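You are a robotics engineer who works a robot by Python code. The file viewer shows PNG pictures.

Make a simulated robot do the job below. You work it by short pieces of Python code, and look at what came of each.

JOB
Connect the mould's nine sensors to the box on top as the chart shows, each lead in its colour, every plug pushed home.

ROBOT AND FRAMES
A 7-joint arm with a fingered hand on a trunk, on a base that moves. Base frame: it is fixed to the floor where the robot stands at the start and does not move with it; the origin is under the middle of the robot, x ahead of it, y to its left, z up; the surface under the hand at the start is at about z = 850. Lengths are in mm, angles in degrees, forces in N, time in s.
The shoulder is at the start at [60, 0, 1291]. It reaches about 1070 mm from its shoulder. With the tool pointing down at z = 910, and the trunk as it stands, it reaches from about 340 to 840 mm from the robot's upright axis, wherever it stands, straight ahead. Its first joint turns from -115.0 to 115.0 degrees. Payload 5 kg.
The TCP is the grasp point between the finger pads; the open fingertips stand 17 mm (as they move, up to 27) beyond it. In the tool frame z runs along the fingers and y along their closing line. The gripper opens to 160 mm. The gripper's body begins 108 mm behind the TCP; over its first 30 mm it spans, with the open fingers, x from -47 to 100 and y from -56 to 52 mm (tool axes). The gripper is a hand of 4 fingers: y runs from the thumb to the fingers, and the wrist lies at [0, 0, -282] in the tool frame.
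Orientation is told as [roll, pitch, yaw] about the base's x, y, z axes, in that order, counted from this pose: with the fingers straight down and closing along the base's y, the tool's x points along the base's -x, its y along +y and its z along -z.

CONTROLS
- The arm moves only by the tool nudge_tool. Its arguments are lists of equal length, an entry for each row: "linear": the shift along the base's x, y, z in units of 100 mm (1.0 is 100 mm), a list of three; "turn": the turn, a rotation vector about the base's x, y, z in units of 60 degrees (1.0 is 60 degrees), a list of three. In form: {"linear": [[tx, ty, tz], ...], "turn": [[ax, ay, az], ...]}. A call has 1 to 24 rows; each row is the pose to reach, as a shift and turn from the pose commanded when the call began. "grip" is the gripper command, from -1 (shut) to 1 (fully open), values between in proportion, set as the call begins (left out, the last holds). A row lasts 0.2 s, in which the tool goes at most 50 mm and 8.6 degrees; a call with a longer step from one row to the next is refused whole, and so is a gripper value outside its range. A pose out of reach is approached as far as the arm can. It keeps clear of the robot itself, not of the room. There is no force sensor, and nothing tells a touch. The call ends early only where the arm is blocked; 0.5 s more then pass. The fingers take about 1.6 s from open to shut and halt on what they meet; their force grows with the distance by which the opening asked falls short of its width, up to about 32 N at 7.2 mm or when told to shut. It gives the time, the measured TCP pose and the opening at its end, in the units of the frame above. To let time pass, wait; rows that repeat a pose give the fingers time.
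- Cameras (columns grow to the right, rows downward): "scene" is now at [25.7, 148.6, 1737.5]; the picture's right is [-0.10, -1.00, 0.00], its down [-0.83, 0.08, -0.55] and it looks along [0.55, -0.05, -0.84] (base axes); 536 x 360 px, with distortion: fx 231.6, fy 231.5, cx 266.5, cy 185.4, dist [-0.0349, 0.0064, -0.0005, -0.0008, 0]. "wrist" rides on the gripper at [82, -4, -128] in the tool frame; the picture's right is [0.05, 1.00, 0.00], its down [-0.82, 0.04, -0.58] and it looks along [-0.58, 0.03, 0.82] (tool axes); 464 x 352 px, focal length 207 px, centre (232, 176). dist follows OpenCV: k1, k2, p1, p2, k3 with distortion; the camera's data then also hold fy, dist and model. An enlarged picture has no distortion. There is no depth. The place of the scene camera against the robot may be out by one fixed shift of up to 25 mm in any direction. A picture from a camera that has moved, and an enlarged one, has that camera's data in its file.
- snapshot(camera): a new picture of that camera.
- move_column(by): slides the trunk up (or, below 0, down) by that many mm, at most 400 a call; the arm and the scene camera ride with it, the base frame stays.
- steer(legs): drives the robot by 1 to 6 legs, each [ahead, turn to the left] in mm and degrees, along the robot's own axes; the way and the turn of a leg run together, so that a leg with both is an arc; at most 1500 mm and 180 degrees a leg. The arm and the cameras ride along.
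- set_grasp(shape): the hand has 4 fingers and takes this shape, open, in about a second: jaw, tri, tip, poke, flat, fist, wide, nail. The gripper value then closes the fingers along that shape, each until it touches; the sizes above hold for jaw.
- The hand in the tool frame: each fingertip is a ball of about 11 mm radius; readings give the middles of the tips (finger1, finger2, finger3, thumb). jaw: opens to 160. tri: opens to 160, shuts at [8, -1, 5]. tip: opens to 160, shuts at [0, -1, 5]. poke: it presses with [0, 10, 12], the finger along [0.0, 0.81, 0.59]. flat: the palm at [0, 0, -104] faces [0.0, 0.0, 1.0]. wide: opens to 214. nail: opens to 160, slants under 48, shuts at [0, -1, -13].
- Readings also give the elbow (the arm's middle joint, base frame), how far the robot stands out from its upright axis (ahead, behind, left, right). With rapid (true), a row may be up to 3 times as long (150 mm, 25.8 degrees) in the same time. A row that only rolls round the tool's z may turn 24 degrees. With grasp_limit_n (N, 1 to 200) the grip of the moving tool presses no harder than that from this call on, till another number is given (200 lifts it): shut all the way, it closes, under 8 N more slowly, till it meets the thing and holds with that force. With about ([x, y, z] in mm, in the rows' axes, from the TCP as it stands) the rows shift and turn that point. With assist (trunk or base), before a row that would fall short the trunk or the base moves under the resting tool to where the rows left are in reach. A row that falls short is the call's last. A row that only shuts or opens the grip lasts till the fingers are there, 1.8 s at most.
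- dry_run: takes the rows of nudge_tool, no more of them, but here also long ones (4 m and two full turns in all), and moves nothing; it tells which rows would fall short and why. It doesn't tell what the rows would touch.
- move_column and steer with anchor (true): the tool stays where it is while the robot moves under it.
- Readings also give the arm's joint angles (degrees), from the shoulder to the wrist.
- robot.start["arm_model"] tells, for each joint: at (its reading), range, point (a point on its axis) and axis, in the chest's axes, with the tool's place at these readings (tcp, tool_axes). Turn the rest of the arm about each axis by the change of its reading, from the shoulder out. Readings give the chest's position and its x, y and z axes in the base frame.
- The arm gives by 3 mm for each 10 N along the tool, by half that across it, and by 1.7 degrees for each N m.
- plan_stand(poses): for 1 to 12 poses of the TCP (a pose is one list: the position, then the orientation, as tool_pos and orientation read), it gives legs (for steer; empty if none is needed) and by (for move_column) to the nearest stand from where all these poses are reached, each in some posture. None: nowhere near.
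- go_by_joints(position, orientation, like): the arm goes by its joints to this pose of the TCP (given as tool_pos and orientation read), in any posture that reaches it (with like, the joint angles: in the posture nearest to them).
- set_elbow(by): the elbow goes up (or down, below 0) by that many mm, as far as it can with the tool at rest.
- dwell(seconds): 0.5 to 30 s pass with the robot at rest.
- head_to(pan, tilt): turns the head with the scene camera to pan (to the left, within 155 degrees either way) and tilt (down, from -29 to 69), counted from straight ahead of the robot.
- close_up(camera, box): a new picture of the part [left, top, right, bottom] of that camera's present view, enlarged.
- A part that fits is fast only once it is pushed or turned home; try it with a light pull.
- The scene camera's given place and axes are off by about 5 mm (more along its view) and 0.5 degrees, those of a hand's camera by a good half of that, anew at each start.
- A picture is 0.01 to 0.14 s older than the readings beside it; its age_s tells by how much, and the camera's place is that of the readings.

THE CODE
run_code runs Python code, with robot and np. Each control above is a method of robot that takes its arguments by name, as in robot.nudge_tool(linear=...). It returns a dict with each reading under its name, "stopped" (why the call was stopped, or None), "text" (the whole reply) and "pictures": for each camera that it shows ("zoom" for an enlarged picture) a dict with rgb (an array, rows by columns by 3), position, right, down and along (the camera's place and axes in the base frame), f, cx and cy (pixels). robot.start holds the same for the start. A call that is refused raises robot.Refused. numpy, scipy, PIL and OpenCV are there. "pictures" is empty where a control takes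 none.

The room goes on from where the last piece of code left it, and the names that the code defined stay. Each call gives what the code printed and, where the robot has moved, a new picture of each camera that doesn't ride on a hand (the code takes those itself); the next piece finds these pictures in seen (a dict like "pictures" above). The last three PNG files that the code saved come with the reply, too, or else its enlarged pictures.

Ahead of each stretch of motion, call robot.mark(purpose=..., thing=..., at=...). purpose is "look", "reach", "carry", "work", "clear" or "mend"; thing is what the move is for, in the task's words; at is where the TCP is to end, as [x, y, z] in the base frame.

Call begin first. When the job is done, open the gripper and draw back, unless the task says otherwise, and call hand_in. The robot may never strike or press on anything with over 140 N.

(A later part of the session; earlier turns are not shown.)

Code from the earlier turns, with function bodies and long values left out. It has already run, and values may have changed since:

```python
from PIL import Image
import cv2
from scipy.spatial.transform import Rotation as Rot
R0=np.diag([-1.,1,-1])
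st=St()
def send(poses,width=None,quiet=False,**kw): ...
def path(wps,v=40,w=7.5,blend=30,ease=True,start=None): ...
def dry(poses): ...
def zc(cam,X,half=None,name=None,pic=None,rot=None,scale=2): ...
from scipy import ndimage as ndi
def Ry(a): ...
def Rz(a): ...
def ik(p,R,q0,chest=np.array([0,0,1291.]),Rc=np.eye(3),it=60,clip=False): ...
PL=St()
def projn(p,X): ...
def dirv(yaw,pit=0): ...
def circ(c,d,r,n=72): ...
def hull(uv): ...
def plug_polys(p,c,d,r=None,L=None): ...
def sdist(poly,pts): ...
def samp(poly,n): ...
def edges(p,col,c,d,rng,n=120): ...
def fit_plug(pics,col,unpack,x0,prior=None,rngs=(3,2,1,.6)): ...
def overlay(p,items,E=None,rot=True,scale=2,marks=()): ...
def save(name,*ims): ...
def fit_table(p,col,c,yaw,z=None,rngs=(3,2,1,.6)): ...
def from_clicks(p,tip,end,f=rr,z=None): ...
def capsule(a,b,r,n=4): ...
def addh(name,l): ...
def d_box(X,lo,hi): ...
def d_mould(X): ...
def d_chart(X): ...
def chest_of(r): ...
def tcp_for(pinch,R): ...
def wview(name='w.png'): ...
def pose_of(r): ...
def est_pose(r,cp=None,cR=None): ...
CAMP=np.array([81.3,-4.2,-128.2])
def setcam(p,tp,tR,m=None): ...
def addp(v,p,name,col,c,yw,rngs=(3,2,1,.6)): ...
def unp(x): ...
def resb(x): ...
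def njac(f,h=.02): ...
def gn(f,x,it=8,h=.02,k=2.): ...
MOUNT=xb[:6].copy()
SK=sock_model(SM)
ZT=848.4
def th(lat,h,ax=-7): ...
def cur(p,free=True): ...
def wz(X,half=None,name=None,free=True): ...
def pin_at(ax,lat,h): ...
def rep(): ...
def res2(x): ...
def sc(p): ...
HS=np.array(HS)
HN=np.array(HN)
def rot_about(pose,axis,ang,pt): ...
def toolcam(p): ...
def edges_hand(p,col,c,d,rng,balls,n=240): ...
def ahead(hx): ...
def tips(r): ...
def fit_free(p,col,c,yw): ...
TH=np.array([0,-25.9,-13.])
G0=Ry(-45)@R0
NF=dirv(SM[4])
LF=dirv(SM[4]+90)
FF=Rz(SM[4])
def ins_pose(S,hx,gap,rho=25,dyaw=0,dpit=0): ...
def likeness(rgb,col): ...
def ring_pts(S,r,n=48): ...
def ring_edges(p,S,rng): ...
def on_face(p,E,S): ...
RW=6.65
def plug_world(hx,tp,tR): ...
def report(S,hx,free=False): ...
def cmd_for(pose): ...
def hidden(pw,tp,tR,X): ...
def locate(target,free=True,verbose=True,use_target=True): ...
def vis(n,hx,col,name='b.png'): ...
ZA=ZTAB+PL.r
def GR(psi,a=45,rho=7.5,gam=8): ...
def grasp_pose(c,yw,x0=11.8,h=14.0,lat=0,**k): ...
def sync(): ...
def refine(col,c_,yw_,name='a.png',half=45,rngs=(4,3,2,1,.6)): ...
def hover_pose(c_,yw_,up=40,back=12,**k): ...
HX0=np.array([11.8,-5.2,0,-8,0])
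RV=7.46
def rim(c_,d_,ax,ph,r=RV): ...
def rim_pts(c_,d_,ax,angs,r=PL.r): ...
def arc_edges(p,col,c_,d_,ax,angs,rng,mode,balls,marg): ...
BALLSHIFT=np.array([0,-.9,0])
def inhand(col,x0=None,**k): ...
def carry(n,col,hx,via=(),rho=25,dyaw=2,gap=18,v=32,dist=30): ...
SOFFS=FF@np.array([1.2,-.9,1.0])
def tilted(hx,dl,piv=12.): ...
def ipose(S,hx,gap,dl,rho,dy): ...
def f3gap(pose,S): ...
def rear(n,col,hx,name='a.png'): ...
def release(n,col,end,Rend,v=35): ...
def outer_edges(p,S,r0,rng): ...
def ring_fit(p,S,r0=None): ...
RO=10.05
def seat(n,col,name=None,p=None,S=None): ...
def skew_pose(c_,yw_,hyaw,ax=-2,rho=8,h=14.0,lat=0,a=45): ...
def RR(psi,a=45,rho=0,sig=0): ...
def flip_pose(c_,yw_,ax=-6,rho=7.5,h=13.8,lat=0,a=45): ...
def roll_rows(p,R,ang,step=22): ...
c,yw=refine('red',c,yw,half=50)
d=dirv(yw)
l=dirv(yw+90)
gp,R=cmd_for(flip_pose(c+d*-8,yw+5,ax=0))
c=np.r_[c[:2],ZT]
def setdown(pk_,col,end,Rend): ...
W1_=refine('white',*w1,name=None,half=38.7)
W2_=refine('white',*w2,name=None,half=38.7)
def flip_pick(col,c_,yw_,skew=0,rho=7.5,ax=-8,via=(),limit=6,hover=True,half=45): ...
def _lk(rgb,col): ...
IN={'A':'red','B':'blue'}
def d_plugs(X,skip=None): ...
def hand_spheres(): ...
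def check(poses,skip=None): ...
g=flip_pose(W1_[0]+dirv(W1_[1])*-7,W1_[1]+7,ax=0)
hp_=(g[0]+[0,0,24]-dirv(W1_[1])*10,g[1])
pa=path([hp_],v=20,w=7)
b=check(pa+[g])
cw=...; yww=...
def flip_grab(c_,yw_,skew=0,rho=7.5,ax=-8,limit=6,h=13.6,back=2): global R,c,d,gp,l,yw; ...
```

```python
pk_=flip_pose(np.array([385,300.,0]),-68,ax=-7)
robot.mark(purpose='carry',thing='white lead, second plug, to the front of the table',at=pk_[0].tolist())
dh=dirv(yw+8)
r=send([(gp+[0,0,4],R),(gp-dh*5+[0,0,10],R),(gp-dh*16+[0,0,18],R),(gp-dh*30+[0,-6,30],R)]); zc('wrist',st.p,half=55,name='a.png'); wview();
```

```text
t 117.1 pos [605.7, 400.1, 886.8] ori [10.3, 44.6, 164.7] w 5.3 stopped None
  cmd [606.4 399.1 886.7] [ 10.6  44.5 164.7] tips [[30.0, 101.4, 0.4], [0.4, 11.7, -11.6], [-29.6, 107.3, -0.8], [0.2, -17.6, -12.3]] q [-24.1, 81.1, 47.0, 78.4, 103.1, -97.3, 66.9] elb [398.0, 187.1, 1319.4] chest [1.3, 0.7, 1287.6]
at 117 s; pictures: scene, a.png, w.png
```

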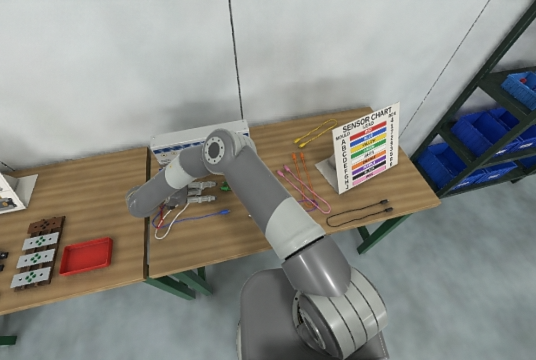

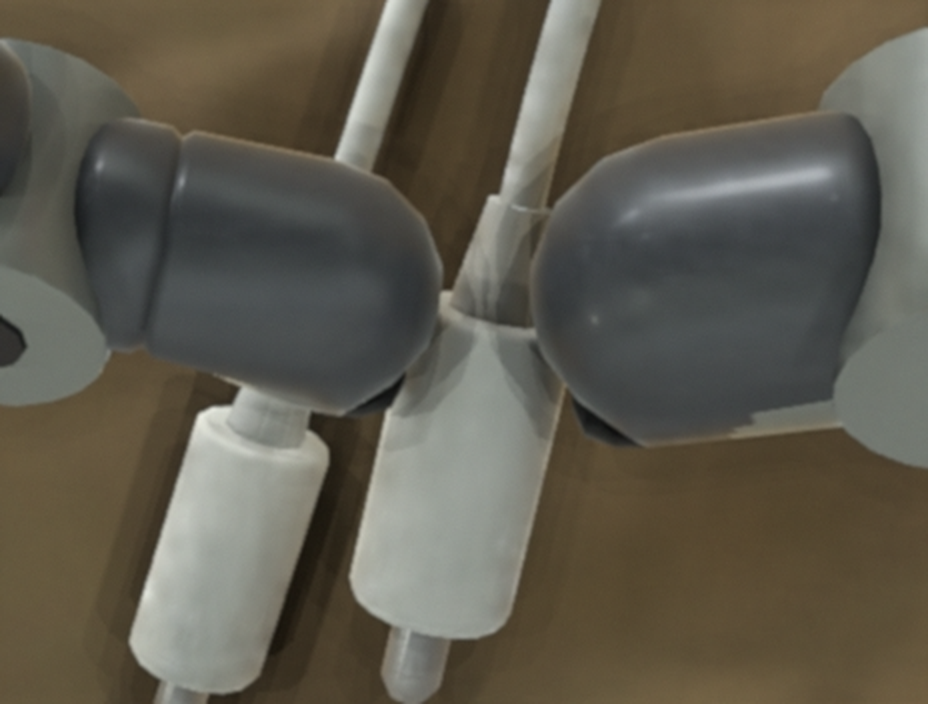

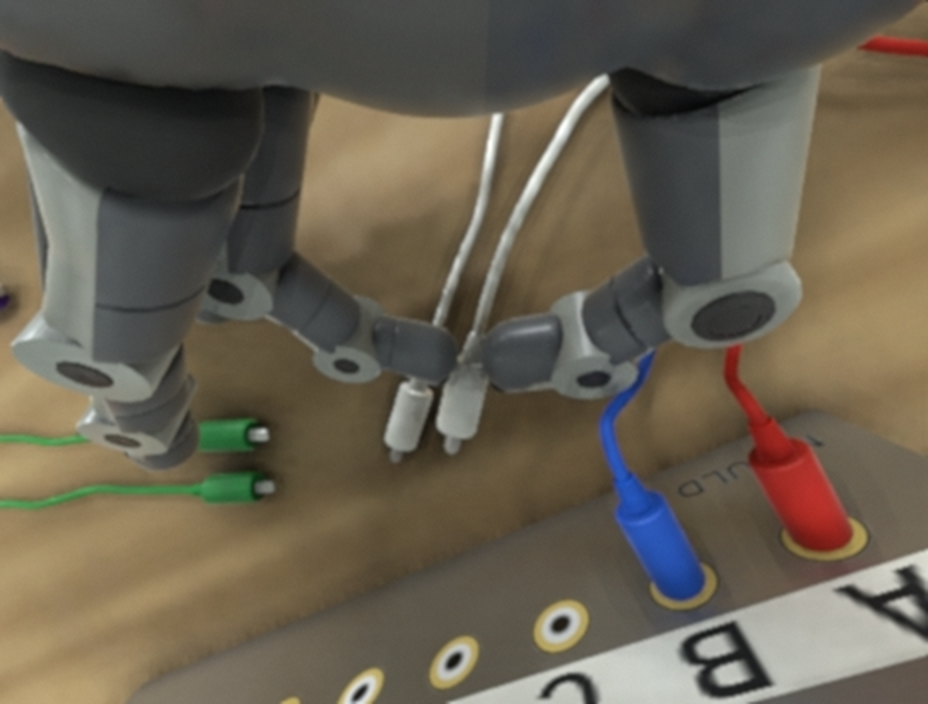

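```python
pa=path([(np.array([555,350,915.]),RR(-35,45,-7.5,180)),(pk_[0]+[8,3,48],pk_[1])],v=34,w=7,blend=40)
b=check(pa+[pk_]); assert b['ok']
r=send(pa,quiet=True); assert r['width']>3.5, r['width']
g=flip_pose(*W2_)
setdown(pk_,'white lead, second plug',g[0]+[-45,10,75],g[1])
wview(); zs_=sc(zc('scene',[470,400,850],half=85,name='b.png'))
```

```text
clearance {'table': (-8.1, 'f3', 9), 'mould': (64.0, 'th', 0), 'chart': (441.2, 'arm', 0), 'plugs': (29.9, 'th', 0)} rows 10 | every row is in reach
clearance {'table': (9.3, 'f3', 0), 'mould': (88.6, 'th', 8), 'chart': (470.2, 'arm', 8), 'plugs': (59.1, 'th', 8)} rows 9 | every row is in reach
t 124.3 pos [562.5, 376.7, 932.0] ori [10.8, 44.5, 152.1] w 24.2 stopped None
  cmd [562.8 375.6 932.3] [ 10.5  44.5 152. ] tips [[31.0, 124.1, -14.7], [-0.4, 22.6, -10.7], [-29.4, 122.2, -12.0], [-0.3, -25.1, -14.1]] q [-25.9, 76.0, 46.6, 80.8, 119.5, -106.3, 79.2] elb [390.2, 194.9, 1358.1] chest [-0.3, -0.4, 1291.7]
at 124 s; pictures: scene, w.png, b.png
```

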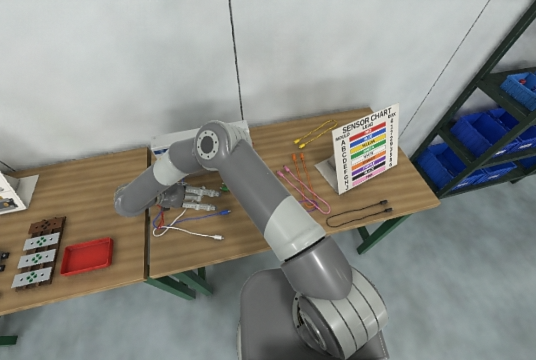

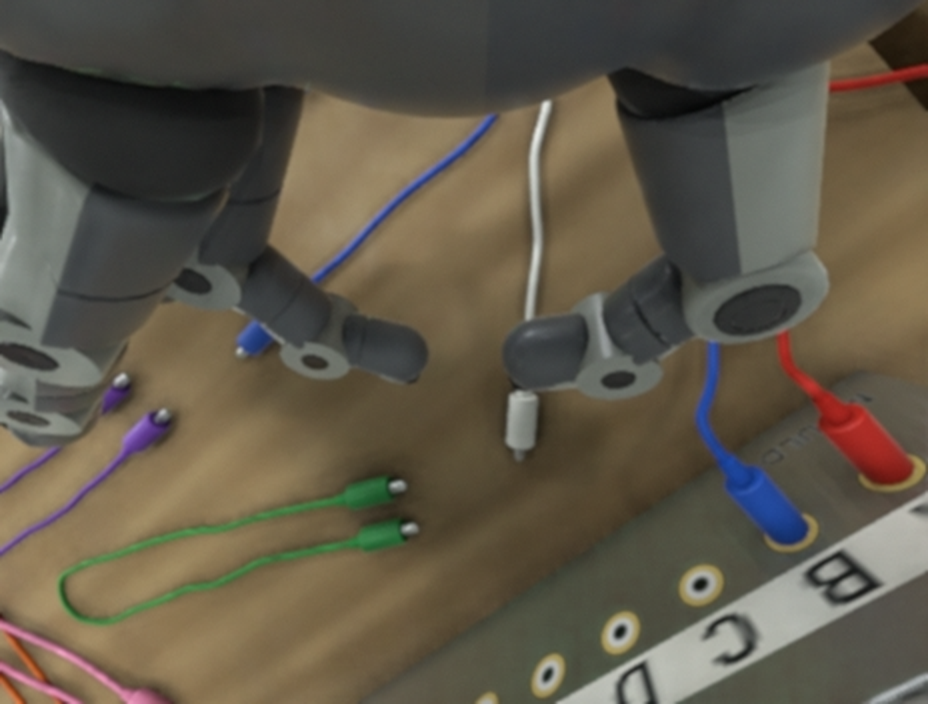

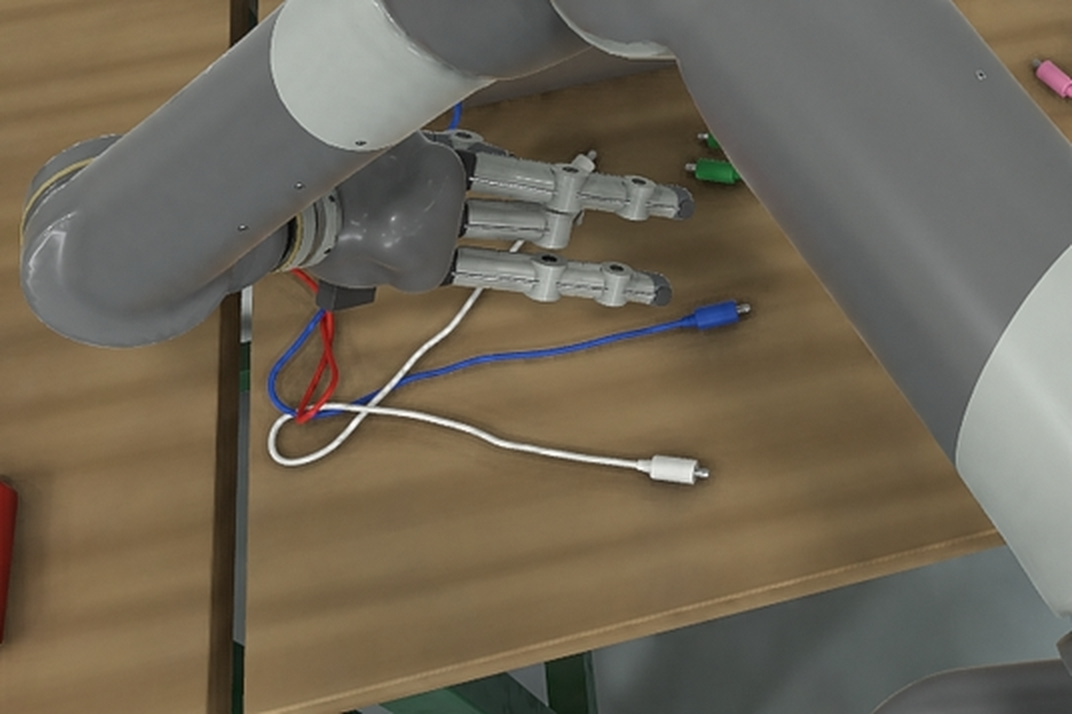

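```python
import inspect, types
names=[k for k,v in globals().items() if isinstance(v,types.FunctionType) and v.__globals__ is globals()]
import os
p=robot.snapshot(camera='scene')['pictures']['scene']
z=robot.close_up(camera='scene',box=[60,30,460,300])['pictures']['zoom']
print(z['rgb'].shape)
Image.fromarray(z['rgb']).resize((z['rgb'].shape[1]*2,z['rgb'].shape[0]*2),Image.LANCZOS).save('a.png')
pw=wview()
print(st.last['text'] if 'text' in st.last else st.last)
print({k:v.round(1).tolist() for k,v in SK.items()}, SOFFS, TH, G0, R0)
```

```text
(357, 536, 3)
t: 124.3
tool_pos: [562.5, 376.7, 932.0]
orientation: [10.8, 44.5, 152.1]
width: 24.2
shape: nail
fingertips: [[31.0, 124.1, -14.7], [-0.4, 22.6, -10.7], [-29.4, 122.2, -12.0], [-0.3, -25.1, -14.1]]
joint angles: [-25.9, 76.0, 46.6, 80.8, 119.5, -106.3, 79.2]
elbow: [390.2, 194.9, 1358.1]
joints allow a turn about the tool's z of: [130.0, -270.0]
trunk travel left (down, up): [-900.0, 90.0]
robot x, y, heading: [0.6, 1.4, -0.1]
stands out: [603.0, 302.0, 582.0, 345.0]
chest position: [-0.3, -0.4, 1291.7]
chest axes: [[1.0, 0.0001, -0.0001], [-0.0001, 1.0, -0.0003], [0.0001, 0.0003, 1.0]]
head pan, tilt: [-5.5, 56.7]
{'A': [678.0, 485.9, 913.3], '1': [678.1, 486.0, 1023.1], 'B': [684.1, 446.4, 913.3], '2': [684.2, 446.4, 1023.1], 'C': [690.2, 406.9, 913.3], '3': [690.3, 406.9, 1023.1], 'D': [696.3, 367.3, 913.3], '4': [696.4, 367.4, 1023.1], 'E': [702.4, 327.8, 913.3], '5': [702.5, 327.8, 1023.1], 'F': [708.5, 288.3, 913.3], '6': [708.6, 288.3, 1023.1], 'G': [714.6, 248.7, 913.3], '7': [714.7, 248.8, 1023.1], 'H': [720.7, 209.2, 913.3], '8': [720.8, 209.2, 1023.1], 'J': [726.8, 169.7, 913.3], '9': [726.9, 169.7, 1023.1]} [ 1.3 -0.7  1. ] [  0.  -25.9 -13. ] [[-0.7  0.   0.7]
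 [ 0.   1.   0. ]
 [-0.7  0.  -0.7]] [[-1.  0.  0.]
 [ 0.  1.  0.]
 [ 0.  0. -1.]]
at 124 s; pictures: a.png, w.png
```

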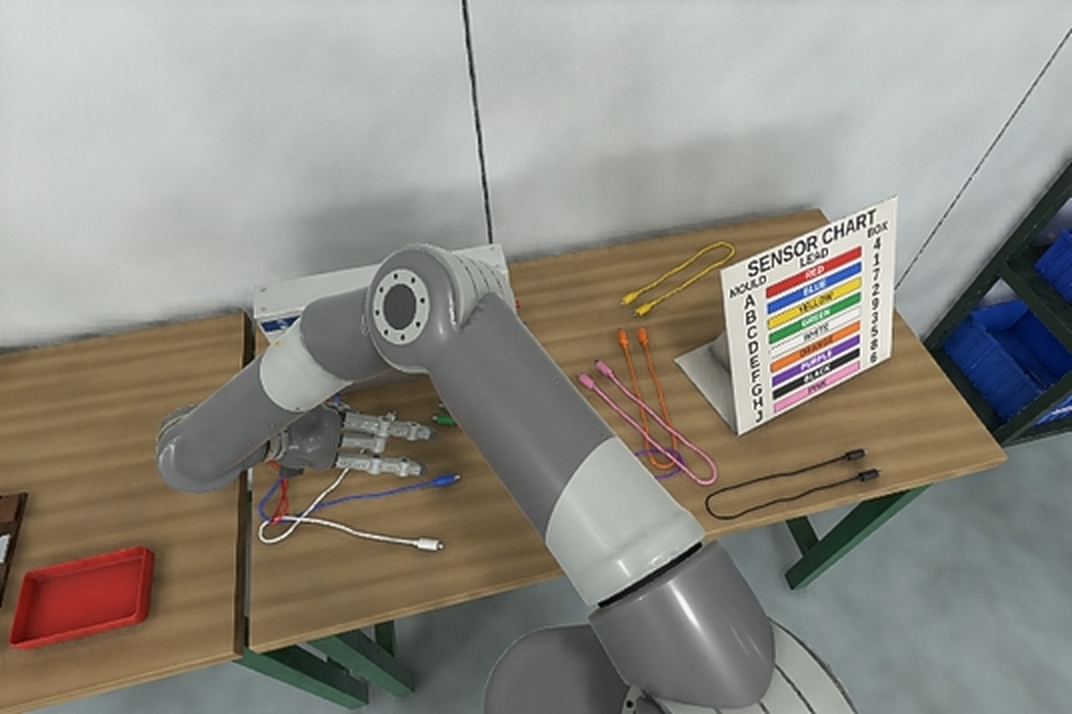

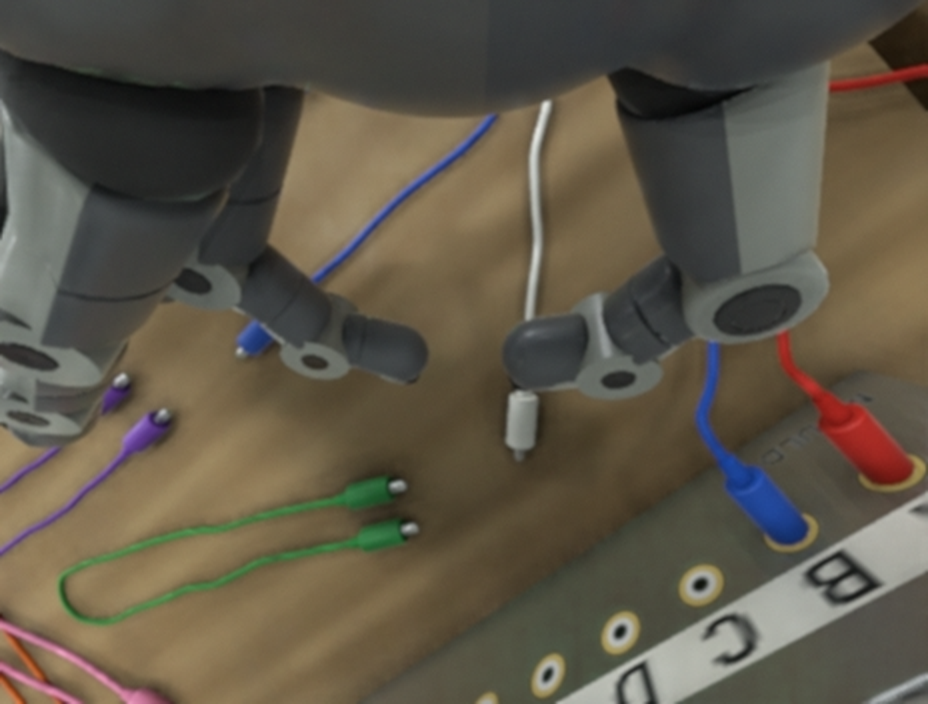

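```python
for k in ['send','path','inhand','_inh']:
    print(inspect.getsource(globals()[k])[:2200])
print(PL.__dict__ if hasattr(PL,'__dict__') else PL, BALLSHIFT, CAMP, MOUNT, RV, RO, RW, ZA, HX0)
pw=cur(wview(None)); c0,y0=from_clicks(pw,(520,455),(523,392)); print(c0,y0)
c0,y0=refine('white',c0,y0)
```

```text
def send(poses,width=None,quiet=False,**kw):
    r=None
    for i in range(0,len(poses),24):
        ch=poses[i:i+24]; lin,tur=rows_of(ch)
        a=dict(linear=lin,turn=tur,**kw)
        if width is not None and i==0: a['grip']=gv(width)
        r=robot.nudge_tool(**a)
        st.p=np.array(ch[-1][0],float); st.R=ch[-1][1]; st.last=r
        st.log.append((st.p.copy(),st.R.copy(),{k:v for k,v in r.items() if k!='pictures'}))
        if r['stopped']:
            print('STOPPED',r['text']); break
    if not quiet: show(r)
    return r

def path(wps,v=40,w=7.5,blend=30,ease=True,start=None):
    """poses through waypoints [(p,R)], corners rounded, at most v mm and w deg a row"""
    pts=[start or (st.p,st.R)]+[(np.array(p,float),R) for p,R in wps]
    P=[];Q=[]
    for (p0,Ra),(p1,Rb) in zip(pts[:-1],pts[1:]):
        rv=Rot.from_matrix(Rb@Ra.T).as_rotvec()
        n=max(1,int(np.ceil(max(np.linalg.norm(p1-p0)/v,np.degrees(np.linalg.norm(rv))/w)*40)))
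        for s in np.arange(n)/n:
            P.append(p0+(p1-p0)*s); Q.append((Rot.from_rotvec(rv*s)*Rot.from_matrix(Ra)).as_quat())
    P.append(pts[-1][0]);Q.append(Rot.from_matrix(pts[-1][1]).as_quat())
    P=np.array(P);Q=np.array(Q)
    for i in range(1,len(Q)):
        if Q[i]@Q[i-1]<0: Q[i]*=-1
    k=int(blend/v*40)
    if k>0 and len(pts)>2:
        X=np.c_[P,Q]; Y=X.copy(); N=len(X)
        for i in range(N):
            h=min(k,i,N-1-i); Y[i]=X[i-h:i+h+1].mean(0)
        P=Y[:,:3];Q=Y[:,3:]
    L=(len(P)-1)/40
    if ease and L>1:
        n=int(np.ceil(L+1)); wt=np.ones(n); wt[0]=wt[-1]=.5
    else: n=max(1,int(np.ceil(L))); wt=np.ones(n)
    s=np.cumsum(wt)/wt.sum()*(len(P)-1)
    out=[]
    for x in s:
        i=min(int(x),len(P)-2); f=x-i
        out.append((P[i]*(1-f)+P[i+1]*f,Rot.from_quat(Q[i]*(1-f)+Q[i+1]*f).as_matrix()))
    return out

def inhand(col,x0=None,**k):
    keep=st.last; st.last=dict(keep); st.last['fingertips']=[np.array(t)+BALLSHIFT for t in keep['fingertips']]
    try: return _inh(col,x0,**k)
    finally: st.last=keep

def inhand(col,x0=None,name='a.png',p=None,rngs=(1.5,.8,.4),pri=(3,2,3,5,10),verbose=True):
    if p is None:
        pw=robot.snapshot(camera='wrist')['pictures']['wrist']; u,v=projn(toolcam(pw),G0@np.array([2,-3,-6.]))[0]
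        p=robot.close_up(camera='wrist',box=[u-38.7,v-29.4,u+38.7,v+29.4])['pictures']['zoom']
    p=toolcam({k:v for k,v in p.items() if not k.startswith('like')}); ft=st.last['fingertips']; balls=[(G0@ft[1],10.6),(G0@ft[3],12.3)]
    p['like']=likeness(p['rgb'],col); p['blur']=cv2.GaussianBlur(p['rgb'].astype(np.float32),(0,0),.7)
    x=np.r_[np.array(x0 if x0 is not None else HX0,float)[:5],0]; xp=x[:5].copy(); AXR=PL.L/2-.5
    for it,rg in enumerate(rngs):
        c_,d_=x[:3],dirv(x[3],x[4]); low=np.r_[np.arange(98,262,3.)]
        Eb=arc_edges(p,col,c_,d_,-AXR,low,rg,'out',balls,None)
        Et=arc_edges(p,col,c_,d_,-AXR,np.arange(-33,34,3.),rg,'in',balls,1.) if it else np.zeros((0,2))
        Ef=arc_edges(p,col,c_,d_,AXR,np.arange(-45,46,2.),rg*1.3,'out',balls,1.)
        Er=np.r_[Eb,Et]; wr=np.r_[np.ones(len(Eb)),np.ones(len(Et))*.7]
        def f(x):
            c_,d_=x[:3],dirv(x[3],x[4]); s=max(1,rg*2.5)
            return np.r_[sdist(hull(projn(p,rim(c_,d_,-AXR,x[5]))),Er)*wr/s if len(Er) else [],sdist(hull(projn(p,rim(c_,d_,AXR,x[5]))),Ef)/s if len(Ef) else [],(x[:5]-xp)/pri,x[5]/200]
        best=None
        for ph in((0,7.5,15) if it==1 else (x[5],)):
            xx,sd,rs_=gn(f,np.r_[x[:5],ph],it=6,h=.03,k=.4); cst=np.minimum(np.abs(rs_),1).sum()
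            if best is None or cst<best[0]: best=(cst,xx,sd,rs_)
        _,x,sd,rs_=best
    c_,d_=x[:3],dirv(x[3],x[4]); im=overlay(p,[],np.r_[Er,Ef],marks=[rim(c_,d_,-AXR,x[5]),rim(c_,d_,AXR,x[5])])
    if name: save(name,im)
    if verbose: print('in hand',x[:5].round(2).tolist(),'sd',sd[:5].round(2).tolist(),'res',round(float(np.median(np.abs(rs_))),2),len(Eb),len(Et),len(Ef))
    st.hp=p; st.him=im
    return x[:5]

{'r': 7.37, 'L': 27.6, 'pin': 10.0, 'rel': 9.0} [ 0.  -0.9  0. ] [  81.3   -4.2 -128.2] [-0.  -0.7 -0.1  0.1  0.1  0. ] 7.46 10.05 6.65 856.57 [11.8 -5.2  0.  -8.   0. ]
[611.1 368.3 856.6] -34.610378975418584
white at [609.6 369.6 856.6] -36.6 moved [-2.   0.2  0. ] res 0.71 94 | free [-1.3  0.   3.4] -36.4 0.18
at 124 s; pictures: a.png
```

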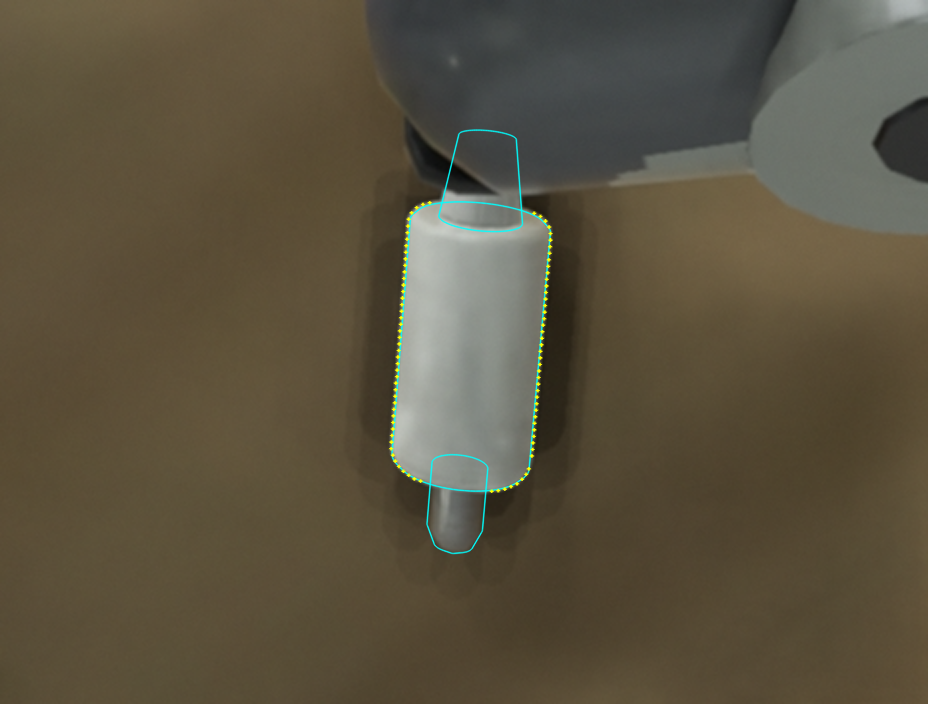

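```python
cw,yww=c0.copy(),y0
g=flip_pose(cw+dirv(yww)*-6,yww,ax=0,rho=7.5,h=13.6)
robot.mark(purpose='reach',thing='white plug',at=list(map(float,g[0])))
hp_=(g[0]-dirv(yww)*8+[0,0,32],g[1])
pa=path([hp_],v=30,w=7); b=check(pa+[g])
assert b['mould'][0]>3 and b['plugs'][0]>2
send(pa,quiet=True)
cw,yww=refine('white',cw,yww)
```

```text
clearance {'table': (1.6, 'f3', 3), 'mould': (49.9, 'th', 3), 'chart': (444.8, 'arm', 3), 'plugs': (20.3, 'th', 3)} rows 4 | every row is in reach
white at [610.1 369.3 856.6] -36.9 moved [0.6 0.1 0. ] res 0.79 95 | free [-1.1  0.3  3.1] -36.5 0.17
at 125 s; pictures: scene, a.png
```

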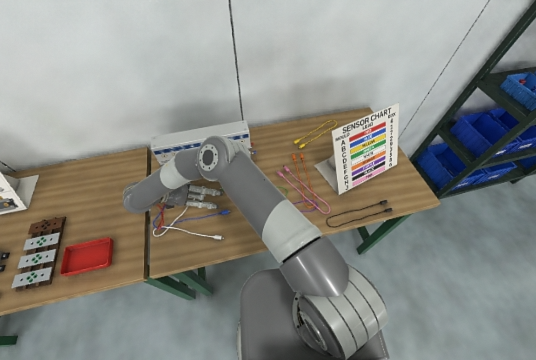

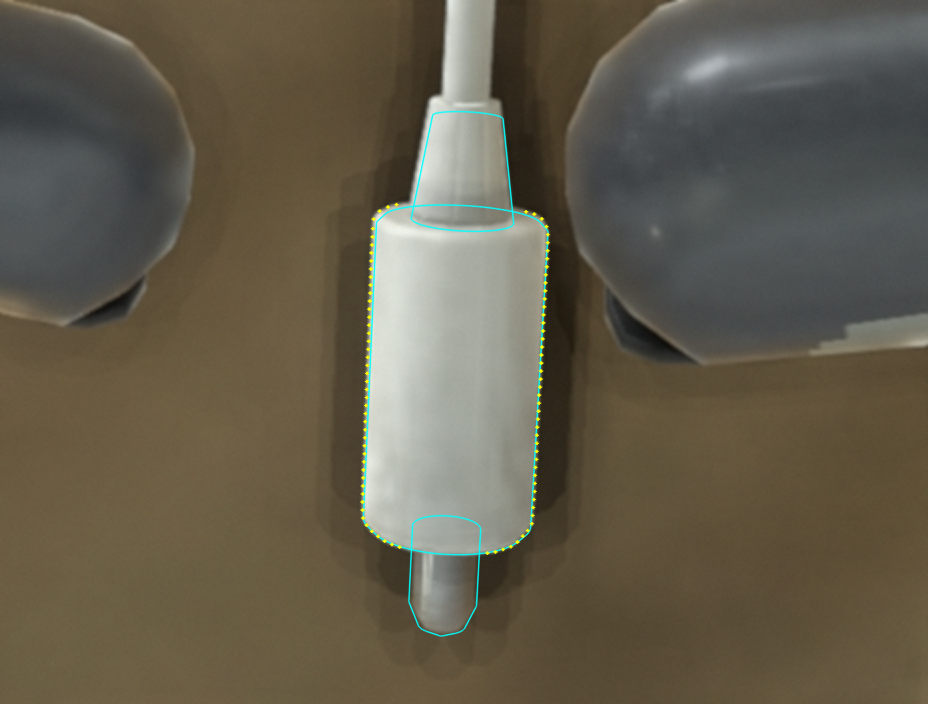

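```python
p=flip_grab(cw,yww,ax=-6.5,limit=7,h=13.6)
```

```text
clearance {'table': (1.4, 'f3', 4), 'mould': (49.5, 'th', 4), 'chart': (444.4, 'arm', 4), 'plugs': (19.4, 'th', 0)} rows 5 | every row is in reach
off [-1.  -0.1  1.2] rot [-0.18, -0.06, 0.04]
tips [[1.7, -122.7, 58.2], [-17.6, -25.4, 20.0], [-39.1, -126.7, 13.7], [-19.9, 22.2, 16.1]]
off [-1.3 -0.3  2.9] rot [-0.9, 0.05, 0.04]
tips [[12.0, -103.0, 45.4], [-17.7, -14.8, 20.1], [-36.0, -119.5, 11.3], [-19.1, 14.7, 16.6]]
w 5.8
at 129 s; pictures: scene, b.png
```

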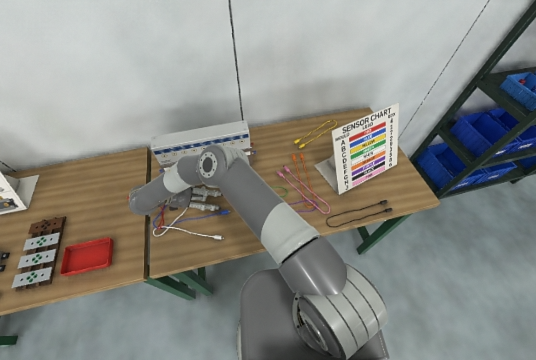

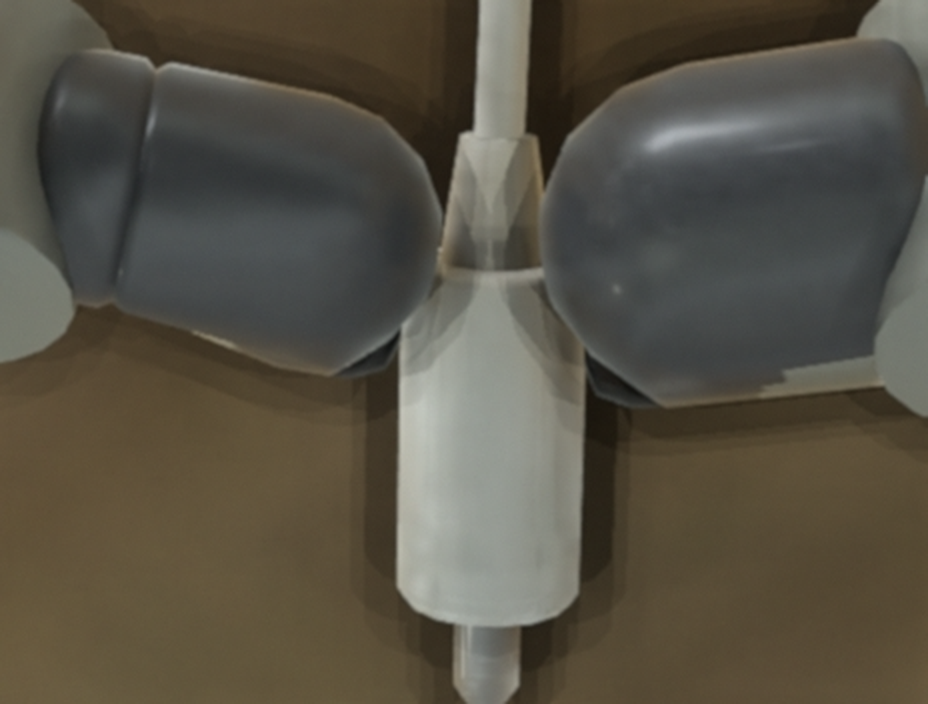

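```python
G0n=Ry(-45)@R0; G0f=G0n@Rz(180)
G0=G0f
def topfit(col,x0,name='a.png',rngs=(2,1,.5),pri=(5,3,1.5,6,4),verbose=True,half=48):
    """plug in the flipped hand, from above"""
    pw=robot.snapshot(camera='wrist')['pictures']['wrist']; x0=np.array(x0,float); u,v=projn(toolcam(pw),x0[:3]+[2,0,0])[0]; hh=half*352/464
    p=toolcam(robot.close_up(camera='wrist',box=[u-half,v-hh,u+half,v+hh])['pictures']['zoom']); ft=[np.array(t)+BALLSHIFT for t in st.last['fingertips']]
    x=x0.copy()
    for rg in rngs:
        c_,d_=x[:3],dirv(x[3],x[4]); E=edges(p,col,c_,d_,max(2,rg*p['f']/((c_-p['position'])@p['along'])),n=200)
        for Xb,rad in((G0@ft[1],12.5),(G0@ft[3],14.3),(G0@(ft[1]+[0,-5,11]),6),(G0@(ft[3]+[0,6,14]),6)):
            vv=Xb-p['position']; vv/=np.linalg.norm(vv); E=E[sdist(hull(projn(p,circ(Xb,vv,rad))),E)>0]
        f=lambda x:np.r_[(sdist(plug_polys(p,x[:3],dirv(x[3],x[4]))[0],E)-x[5])/max(1,rg*1.5),(x[:5]-x0)/pri*.7,(x[5]-(.8 if col=='white' else 0))/.3]
        xx,sd,rs_=gn(f,np.r_[x,0],it=6,h=.03,k=.5); x=xx[:5]
    if verbose: print('top fit',xx.round(2).tolist(),'sd',sd.round(2).tolist(),'res %.2f'%np.median(np.abs(rs_)),len(E))
    if name: save(name,overlay(p,[(x[:3],dirv(x[3],x[4]))],E))
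    st.hp=p; return x
tp,tR=est_pose(st.last); Rw=tR@G0.T; dd=Rw.T@dirv(yww); hx=np.r_[Rw.T@(cw-tp),np.degrees(np.arctan2(dd[1],dd[0])),np.degrees(np.arcsin(dd[2]))]; print('expected',hx)
hx=topfit('white',hx,name=None)
tip,d_=plug_world(hx,tp,tR); print(tip,d_)
robot.mark(purpose='carry',thing='white plug to socket E',at=list(map(float,SK['E']-NF*35)))
send([(gp+[0,0,6],R),(gp+[0,0,14],R),(gp+[0,0,24]-d*3,R)],quiet=True); print(st.last['width'])
hx=topfit('white',hx)
```

```text
expected [10.   4.5 -1.9  0.   0.1]
top fit [10.12, 3.16, -2.4, 0.87, -2.93, 0.78] sd [0.34, 0.03, 0.95, 0.22, 1.99, 0.27] res 0.09 96
[628.6 354.  855. ] [ 0.8 -0.6 -0.1]
5.8
top fit [10.01, 3.18, -2.13, 0.93, -2.54, 0.82] sd [0.33, 0.03, 0.94, 0.21, 1.99, 0.27] res 0.10 99
at 130 s; pictures: scene, a.png
```

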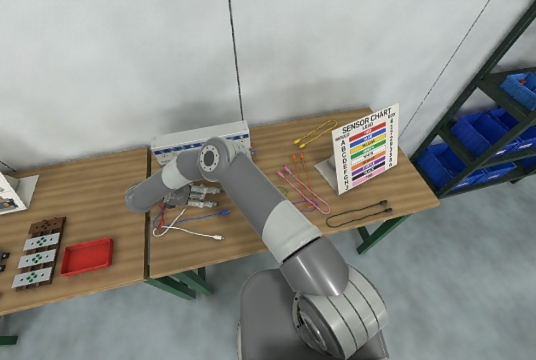

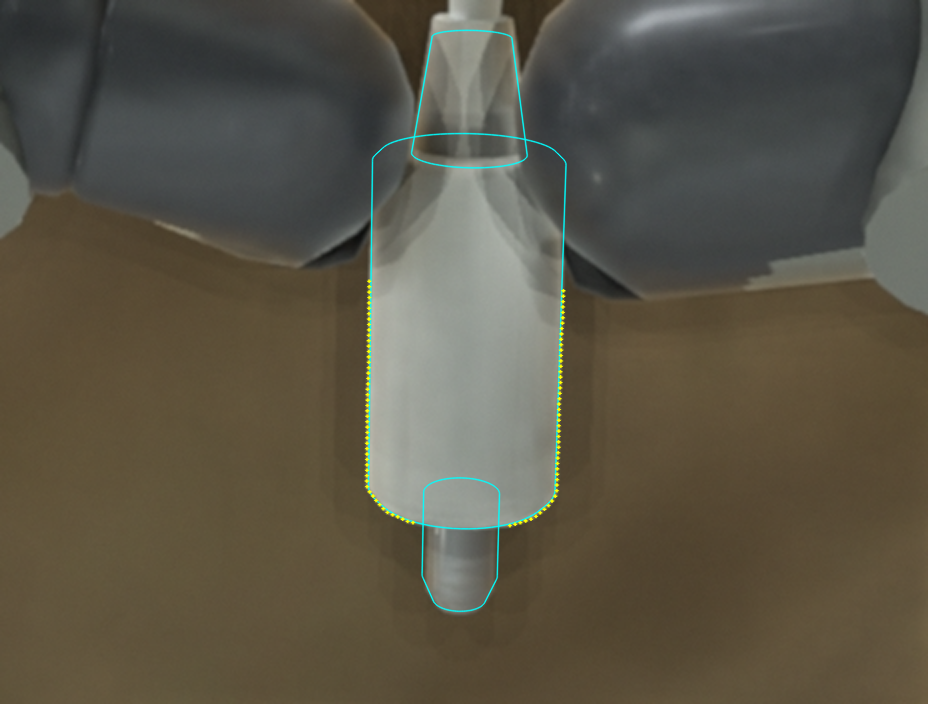

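```python
def f3gap(pose,S):
    X=pose[0]+pose[1]@st.last['fingertips'][0 if G0 is G0f else 2]; return ((S-X)@NF-11).round(1),((X-S)@LF).round(0)
hx=np.array([10.05,3.18,-2.0,0.9,-0.8])
p1,R1=ins_pose(SK['E']+SOFFS,hx,18,rho=-12,dyaw=-2)
pa=path([(st.p+[0,0,22]-d*6,Rot.from_matrix([st.R,st.R,st.R,R1]).mean().as_matrix()),(p1-NF*22+[0,0,8],R1),(p1,R1)],v=30,w=6.5,blend=25)
b=check(pa); print(p1, f3gap((p1,R1),SK['E']))
for s in [(10,0,3.5),(4,0,5),(0,0,5),(-2.5,0,5),(-4,2,5),(-4.7,7,4),(-5.2,12,3.3),(-5.7,17,2.8),(-6,20,2.5),(-9,20,2.5),(-9,24,2.5)]:
    q=ipose(SK['E']+SOFFS,hx,s[0],s[1],-12,-s[2]); print(s,f3gap(q,SK['E']+SOFFS))
print(st.last['fingertips'],ahead(hx))
```

```text
clearance {'table': (14.5, 'f3', 0), 'mould': (20.0, 'f1', 8), 'chart': (365.6, 'arm', 8), 'plugs': (24.5, 'th', 0)} rows 9 | every row is in reach
[652.5 317.8 916.7] (np.float64(19.8), np.float64(-93.0))
(10, 0, 3.5) (np.float64(15.8), np.float64(-91.0))
(4, 0, 5) (np.float64(12.4), np.float64(-91.0))
(0, 0, 5) (np.float64(8.4), np.float64(-91.0))
(-2.5, 0, 5) (np.float64(5.9), np.float64(-91.0))
(-4, 2, 5) (np.float64(5.1), np.float64(-91.0))
(-4.7, 7, 4) (np.float64(4.7), np.float64(-91.0))
(-5.2, 12, 3.3) (np.float64(5.1), np.float64(-90.0))
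(-5.7, 17, 2.8) (np.float64(6.0), np.float64(-90.0))
(-6, 20, 2.5) (np.float64(6.7), np.float64(-90.0))
(-9, 20, 2.5) (np.float64(3.7), np.float64(-90.0))
(-9, 24, 2.5) (np.float64(5.7), np.float64(-90.0))
[[30.7, 95.2, 4.5], [0.0, 11.9, -10.9], [-29.4, 97.5, 3.8], [-0.4, -17.8, -12.5]] [10.2, -20.9, -32.2, -20.6]
at 130 s; pictures: scene
```

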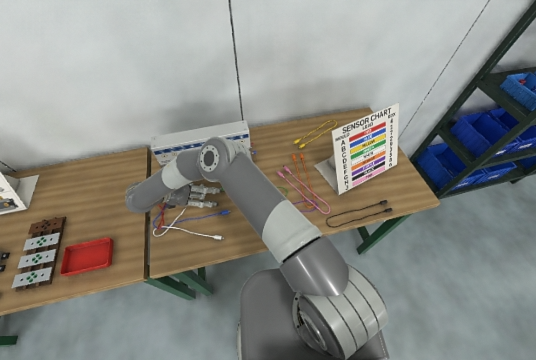

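```python
r=send(pa,width=0,grasp_limit_n=200)
hx2=topfit('white',hx,half=58,name='a.png')
S=locate('E'); report(S,hx2,True); sync(); wview()
```

```text
t 131.9 pos [651.4, 318.4, 917.5] ori [17.1, 44.7, -162.1] w 1.8 stopped None
  cmd [652.5 317.8 916.7] [  17.    44.7 -162. ] tips [[29.3, 96.6, 3.4], [0.0, 11.9, -10.9], [-30.1, 95.3, 5.6], [0.4, -17.6, -11.8]] q [-3.0, 73.2, 47.7, 103.4, 73.0, -81.1, 47.2] elb [433.4, 50.4, 1377.2] chest [-0.5, 0.1, 1289.9]
top fit [10.48, 3.19, -2.61, -2.67, -2.82, 0.76] sd [0.39, 0.03, 1.09, 0.25, 2.31, 0.26] res 0.08 98
socket E shift [-0.49, 0.05, -0.47, -0.07, -0.01, 0.16] sd [0.06, 0.05, 0.12] {'C': (48, [0.4, -1.8]), 'D': (48, [0.1, -1.6]), 'F': (48, [-0.3, -1.1]), 'G': (43, [-0.3, -0.9]), 'J': (15, [0.0, -0.1])}
tip-socket (in,left,up) [-16.3  -2.4   0.9] yaw -6.0 pitch -1.2 give [-0.3  0.4  0.5] [-0.06, -0.02, -0.09] w 1.8
at 132 s; pictures: scene, a.png, w.png
```

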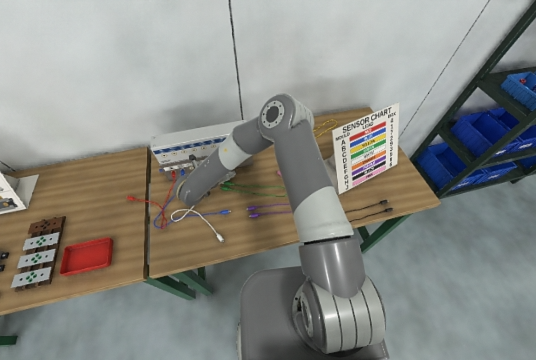

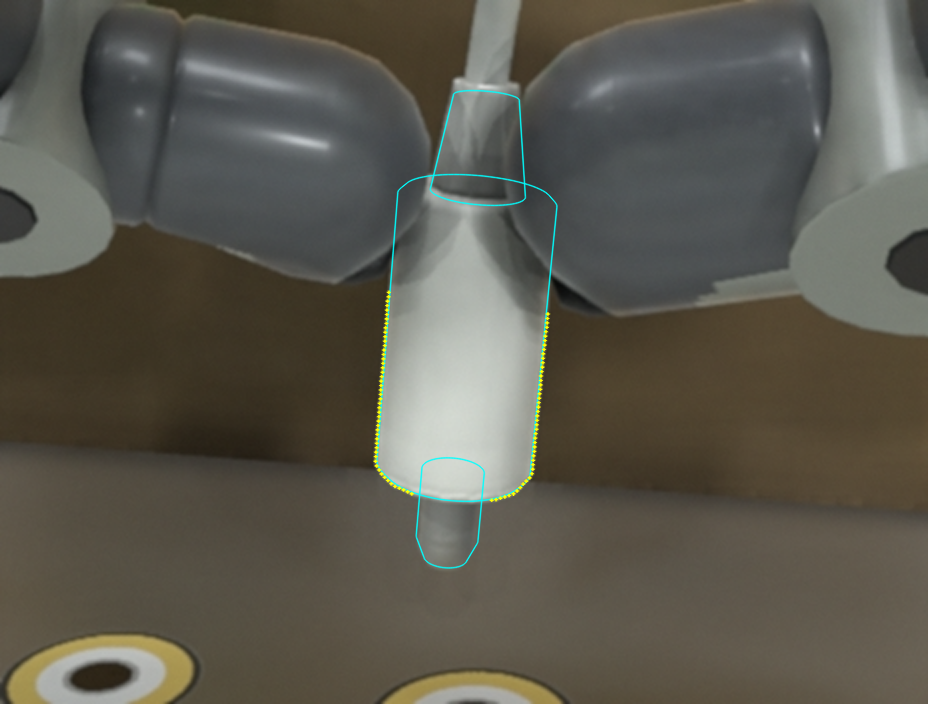

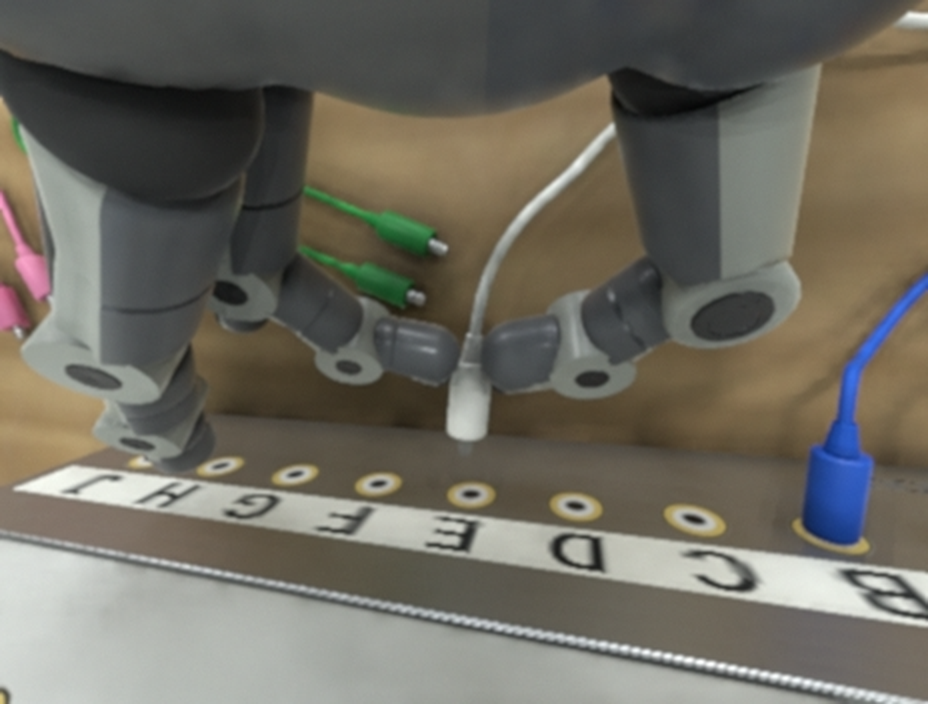

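```python
import glob,json
fs=sorted(glob.glob('pics/*'),key=os.path.getmtime); print(len(fs),fs[-40:])
```

```text
1344 ['pics/341_zoom.png', 'pics/601_zoom.png', 'pics/240_zoom.json', 'pics/035_scene.png', 'pics/001_scene.json', 'pics/523_zoom.json', 'pics/730_zoom.png', 'pics/586_zoom.png', 'pics/394_zoom.png', 'pics/275_zoom.json', 'pics/724_zoom.png', 'pics/500_wrist.png', 'pics/068_zoom.json', 'pics/693_zoom.json', 'pics/404_zoom.json', 'pics/293_wrist.png', 'pics/099_wrist.json', 'pics/377_zoom.json', 'pics/509_zoom.json', 'pics/545_zoom.png', 'pics/797_zoom.png', 'pics/506_zoom.json', 'pics/372_zoom.json', 'pics/541_wrist.png', 'pics/125_zoom.json', 'pics/502_scene.png', 'pics/432_zoom.png', 'pics/086_zoom.png', 'pics/782_wrist.json', 'pics/294_zoom.png', 'pics/067_wrist.json', 'pics/331_zoom.png', 'pics/346_zoom.json', 'pics/766_wrist.png', 'pics/640_zoom.png', 'pics/627_wrist.png', 'pics/545_zoom.json', 'pics/542_zoom.png', 'pics/636_scene.png', 'pics/564_zoom.json']
at 132 s; pictures: none, as the robot has not moved
```

```python
fs=sorted(glob.glob('pics/*_zoom.json'))[-16:]
for f in fs:
    j=json.load(open(f)); print(f,{k:(np.round(v,1).tolist() if not isinstance(v,(str,dict)) else v) for k,v in j.items() if k in('position','f','cx','cy','t')})
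```

```text
pics/749_zoom.json {'position': [585.7, 432.9, 1033.1], 'f': 874.3, 'cx': 232.4, 'cy': 214.0}
pics/760_zoom.json {'position': [25.9, 148.8, 1738.4], 'f': 711.6, 'cx': 485.9, 'cy': 75.0}
pics/763_zoom.json {'position': [25.9, 148.8, 1738.4], 'f': 296.5, 'cx': 276.0, 'cy': 205.7}
pics/767_zoom.json {'position': [550.9, 415.7, 1079.1], 'f': 1068.2, 'cx': 378.4, 'cy': 356.6}
pics/771_zoom.json {'position': [583.5, 415.0, 1035.0], 'f': 1068.2, 'cx': 277.9, 'cy': 272.1}
pics/777_zoom.json {'position': [589.9, 412.5, 1004.9], 'f': 961.7, 'cx': 231.1, 'cy': 241.0}
pics/780_zoom.json {'position': [589.9, 412.5, 1004.9], 'f': 1000.8, 'cx': 252.8, 'cy': 298.4}
pics/783_zoom.json {'position': [587.8, 411.1, 1026.3], 'f': 1001.8, 'cx': 244.6, 'cy': 298.3}
pics/789_zoom.json {'position': [615.0, 349.6, 1061.7], 'f': 829.0, 'cx': 242.4, 'cy': 277.2}
pics/791_zoom.json {'position': [615.0, 349.6, 1061.7], 'f': 1240.7, 'cx': 1326.9, 'cy': 732.7}
pics/792_zoom.json {'position': [615.0, 349.6, 1061.7], 'f': 1240.7, 'cx': 921.0, 'cy': 685.4}
pics/793_zoom.json {'position': [615.0, 349.6, 1061.7], 'f': 1240.7, 'cx': 565.4, 'cy': 644.1}
pics/794_zoom.json {'position': [615.0, 349.6, 1061.7], 'f': 1240.7, 'cx': -25.4, 'cy': 575.3}
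pics/795_zoom.json {'position': [615.0, 349.6, 1061.7], 'f': 1240.7, 'cx': -274.4, 'cy': 546.0}
pics/796_zoom.json {'position': [615.0, 349.6, 1061.7], 'f': 1240.7, 'cx': -497.7, 'cy': 520.2}
pics/797_zoom.json {'position': [615.0, 349.6, 1061.7], 'f': 1240.7, 'cx': -700.1, 'cy': 496.3}
at 132 s; pictures: none, as the robot has not moved
```

```python
def loadp(n,kind='zoom'):
    j=json.load(open(f'pics/{n}_{kind}.json')); j={k:(np.array(v) if isinstance(v,list) else v) for k,v in j.items()}
    j['rgb']=np.array(Image.open(f'pics/{n}_{kind}.png').convert('RGB')); return j
import matplotlib
matplotlib.use('Agg')
import matplotlib.pyplot as plt
fig,ax=plt.subplots(figsize=(11,6))
for n,h in((780,[10.12,3.16,-2,.87]),(783,[10.01,3.18,-2,.93]),(789,[10.48,3.19,-2,-2.67])):
    p=toolcam(loadp(n)); t=np.arange(-28,30,.05); X=np.array(h[:3])+[0,0,7.37]+t[:,None]*dirv(h[3]); g=cv2.GaussianBlur(p['rgb'].astype(np.float32),(0,0),.6)[...,2]
    v=np.mean([ndi.map_coordinates(g,(projn(p,X+dirv(h[3]+90)*o)-.5).T[::-1],order=1) for o in(-.4,0,.4)],0)
    ax.plot(X[:,0],v,label=str(n))
ax.legend(); ax.grid(); ax.set_xticks(np.arange(-18,40,2)); fig.savefig('a.png',dpi=90); print(p['position'])
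```

```text
Traceback (most recent call last):
  File "code93", line 5, in <module>
    import matplotlib
ModuleNotFoundError: No module named 'matplotlib'
at 132 s; pictures: none, as the robot has not moved
```

```python
def strip(p,h,z=7.37,x0=-20,x1=40,hw=9,s=18):
    xs=np.arange(x0,x1,1/s); ys=np.arange(-hw,hw,1/s); d_=dirv(h[3]); l_=dirv(h[3]+90)
    X=np.array([h[0],h[1],h[2]+z])+((xs[None,:,None]-h[0])*d_)+(-ys[:,None,None]*l_); uv=(projn(p,X.reshape(-1,3))-.5).reshape(len(ys),len(xs),2).astype(np.float32)
    return cv2.remap(p['rgb'],uv[...,0],uv[...,1],cv2.INTER_CUBIC),xs
ims=[]
for n,h in((780,[10.12,3.16,-2,.87]),(783,[10.01,3.18,-2,.93]),(789,[10.48,3.19,-2,-2.67])):
    p=toolcam(loadp(n)); im,xs=strip(p,h); ims.append(im)
    v=im[im.shape[0]//2-8:im.shape[0]//2+8].astype(float).mean(0)[:,2]; g=ndi.gaussian_filter1d(v,2.5,order=1)
    pk=[i for i in range(1,len(g)-1) if abs(g[i])>abs(g[i-1]) and abs(g[i])>=abs(g[i+1]) and abs(g[i])>.8]
    print(n,[(round(xs[i],2),round(g[i],1)) for i in pk])
Image.fromarray(np.concatenate(ims,0)).save('a.png'); print(p['position'])
```

```text
780 [(np.float64(-16.33), np.float64(20.8)), (np.float64(-15.0), np.float64(2.5)), (np.float64(-14.61), np.float64(-2.1)), (np.float64(-8.06), np.float64(-0.9)), (np.float64(-7.06), np.float64(-1.9)), (np.float64(-4.72), np.float64(5.5)), (np.float64(23.56), np.float64(-4.7)), (np.float64(25.94), np.float64(1.7)), (np.float64(27.83), np.float64(-1.4)), (np.float64(30.33), np.float64(-6.4)), (np.float64(37.72), np.float64(-8.4))]
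783 [(np.float64(-16.39), np.float64(20.3)), (np.float64(-14.94), np.float64(1.6)), (np.float64(-8.06), np.float64(-1.2)), (np.float64(-7.0), np.float64(-2.3)), (np.float64(-4.67), np.float64(4.7)), (np.float64(-3.33), np.float64(-0.8)), (np.float64(23.56), np.float64(-4.8)), (np.float64(25.94), np.float64(1.9)), (np.float64(26.67), np.float64(-0.9)), (np.float64(27.11), np.float64(1.1)), (np.float64(27.94), np.float64(-1.3)), (np.float64(29.28), np.float64(-0.9)), (np.float64(30.39), np.float64(-6.8)), (np.float64(37.67), np.float64(-8.1))]
789 [(np.float64(-14.39), np.float64(9.3)), (np.float64(-13.89), np.float64(-7.0)), (np.float64(-8.17), np.float64(-1.3)), (np.float64(-4.78), np.float64(-1.8)), (np.float64(-4.17), np.float64(9.2)), (np.float64(-2.94), np.float64(-1.7)), (np.float64(-0.78), np.float64(1.4)), (np.float64(22.61), np.float64(-0.9)), (np.float64(23.11), np.float64(1.5)), (np.float64(23.89), np.float64(-8.7)), (np.float64(26.56), np.float64(0.9)), (np.float64(27.83), np.float64(-1.3)), (np.float64(28.44), np.float64(0.9)), (np.float64(29.11), np.float64(-0.9)), (np.float64(30.61), np.float64(-2.6))]
[-33.2   4.9 148.2]
at 132 s; pictures: a.png
```

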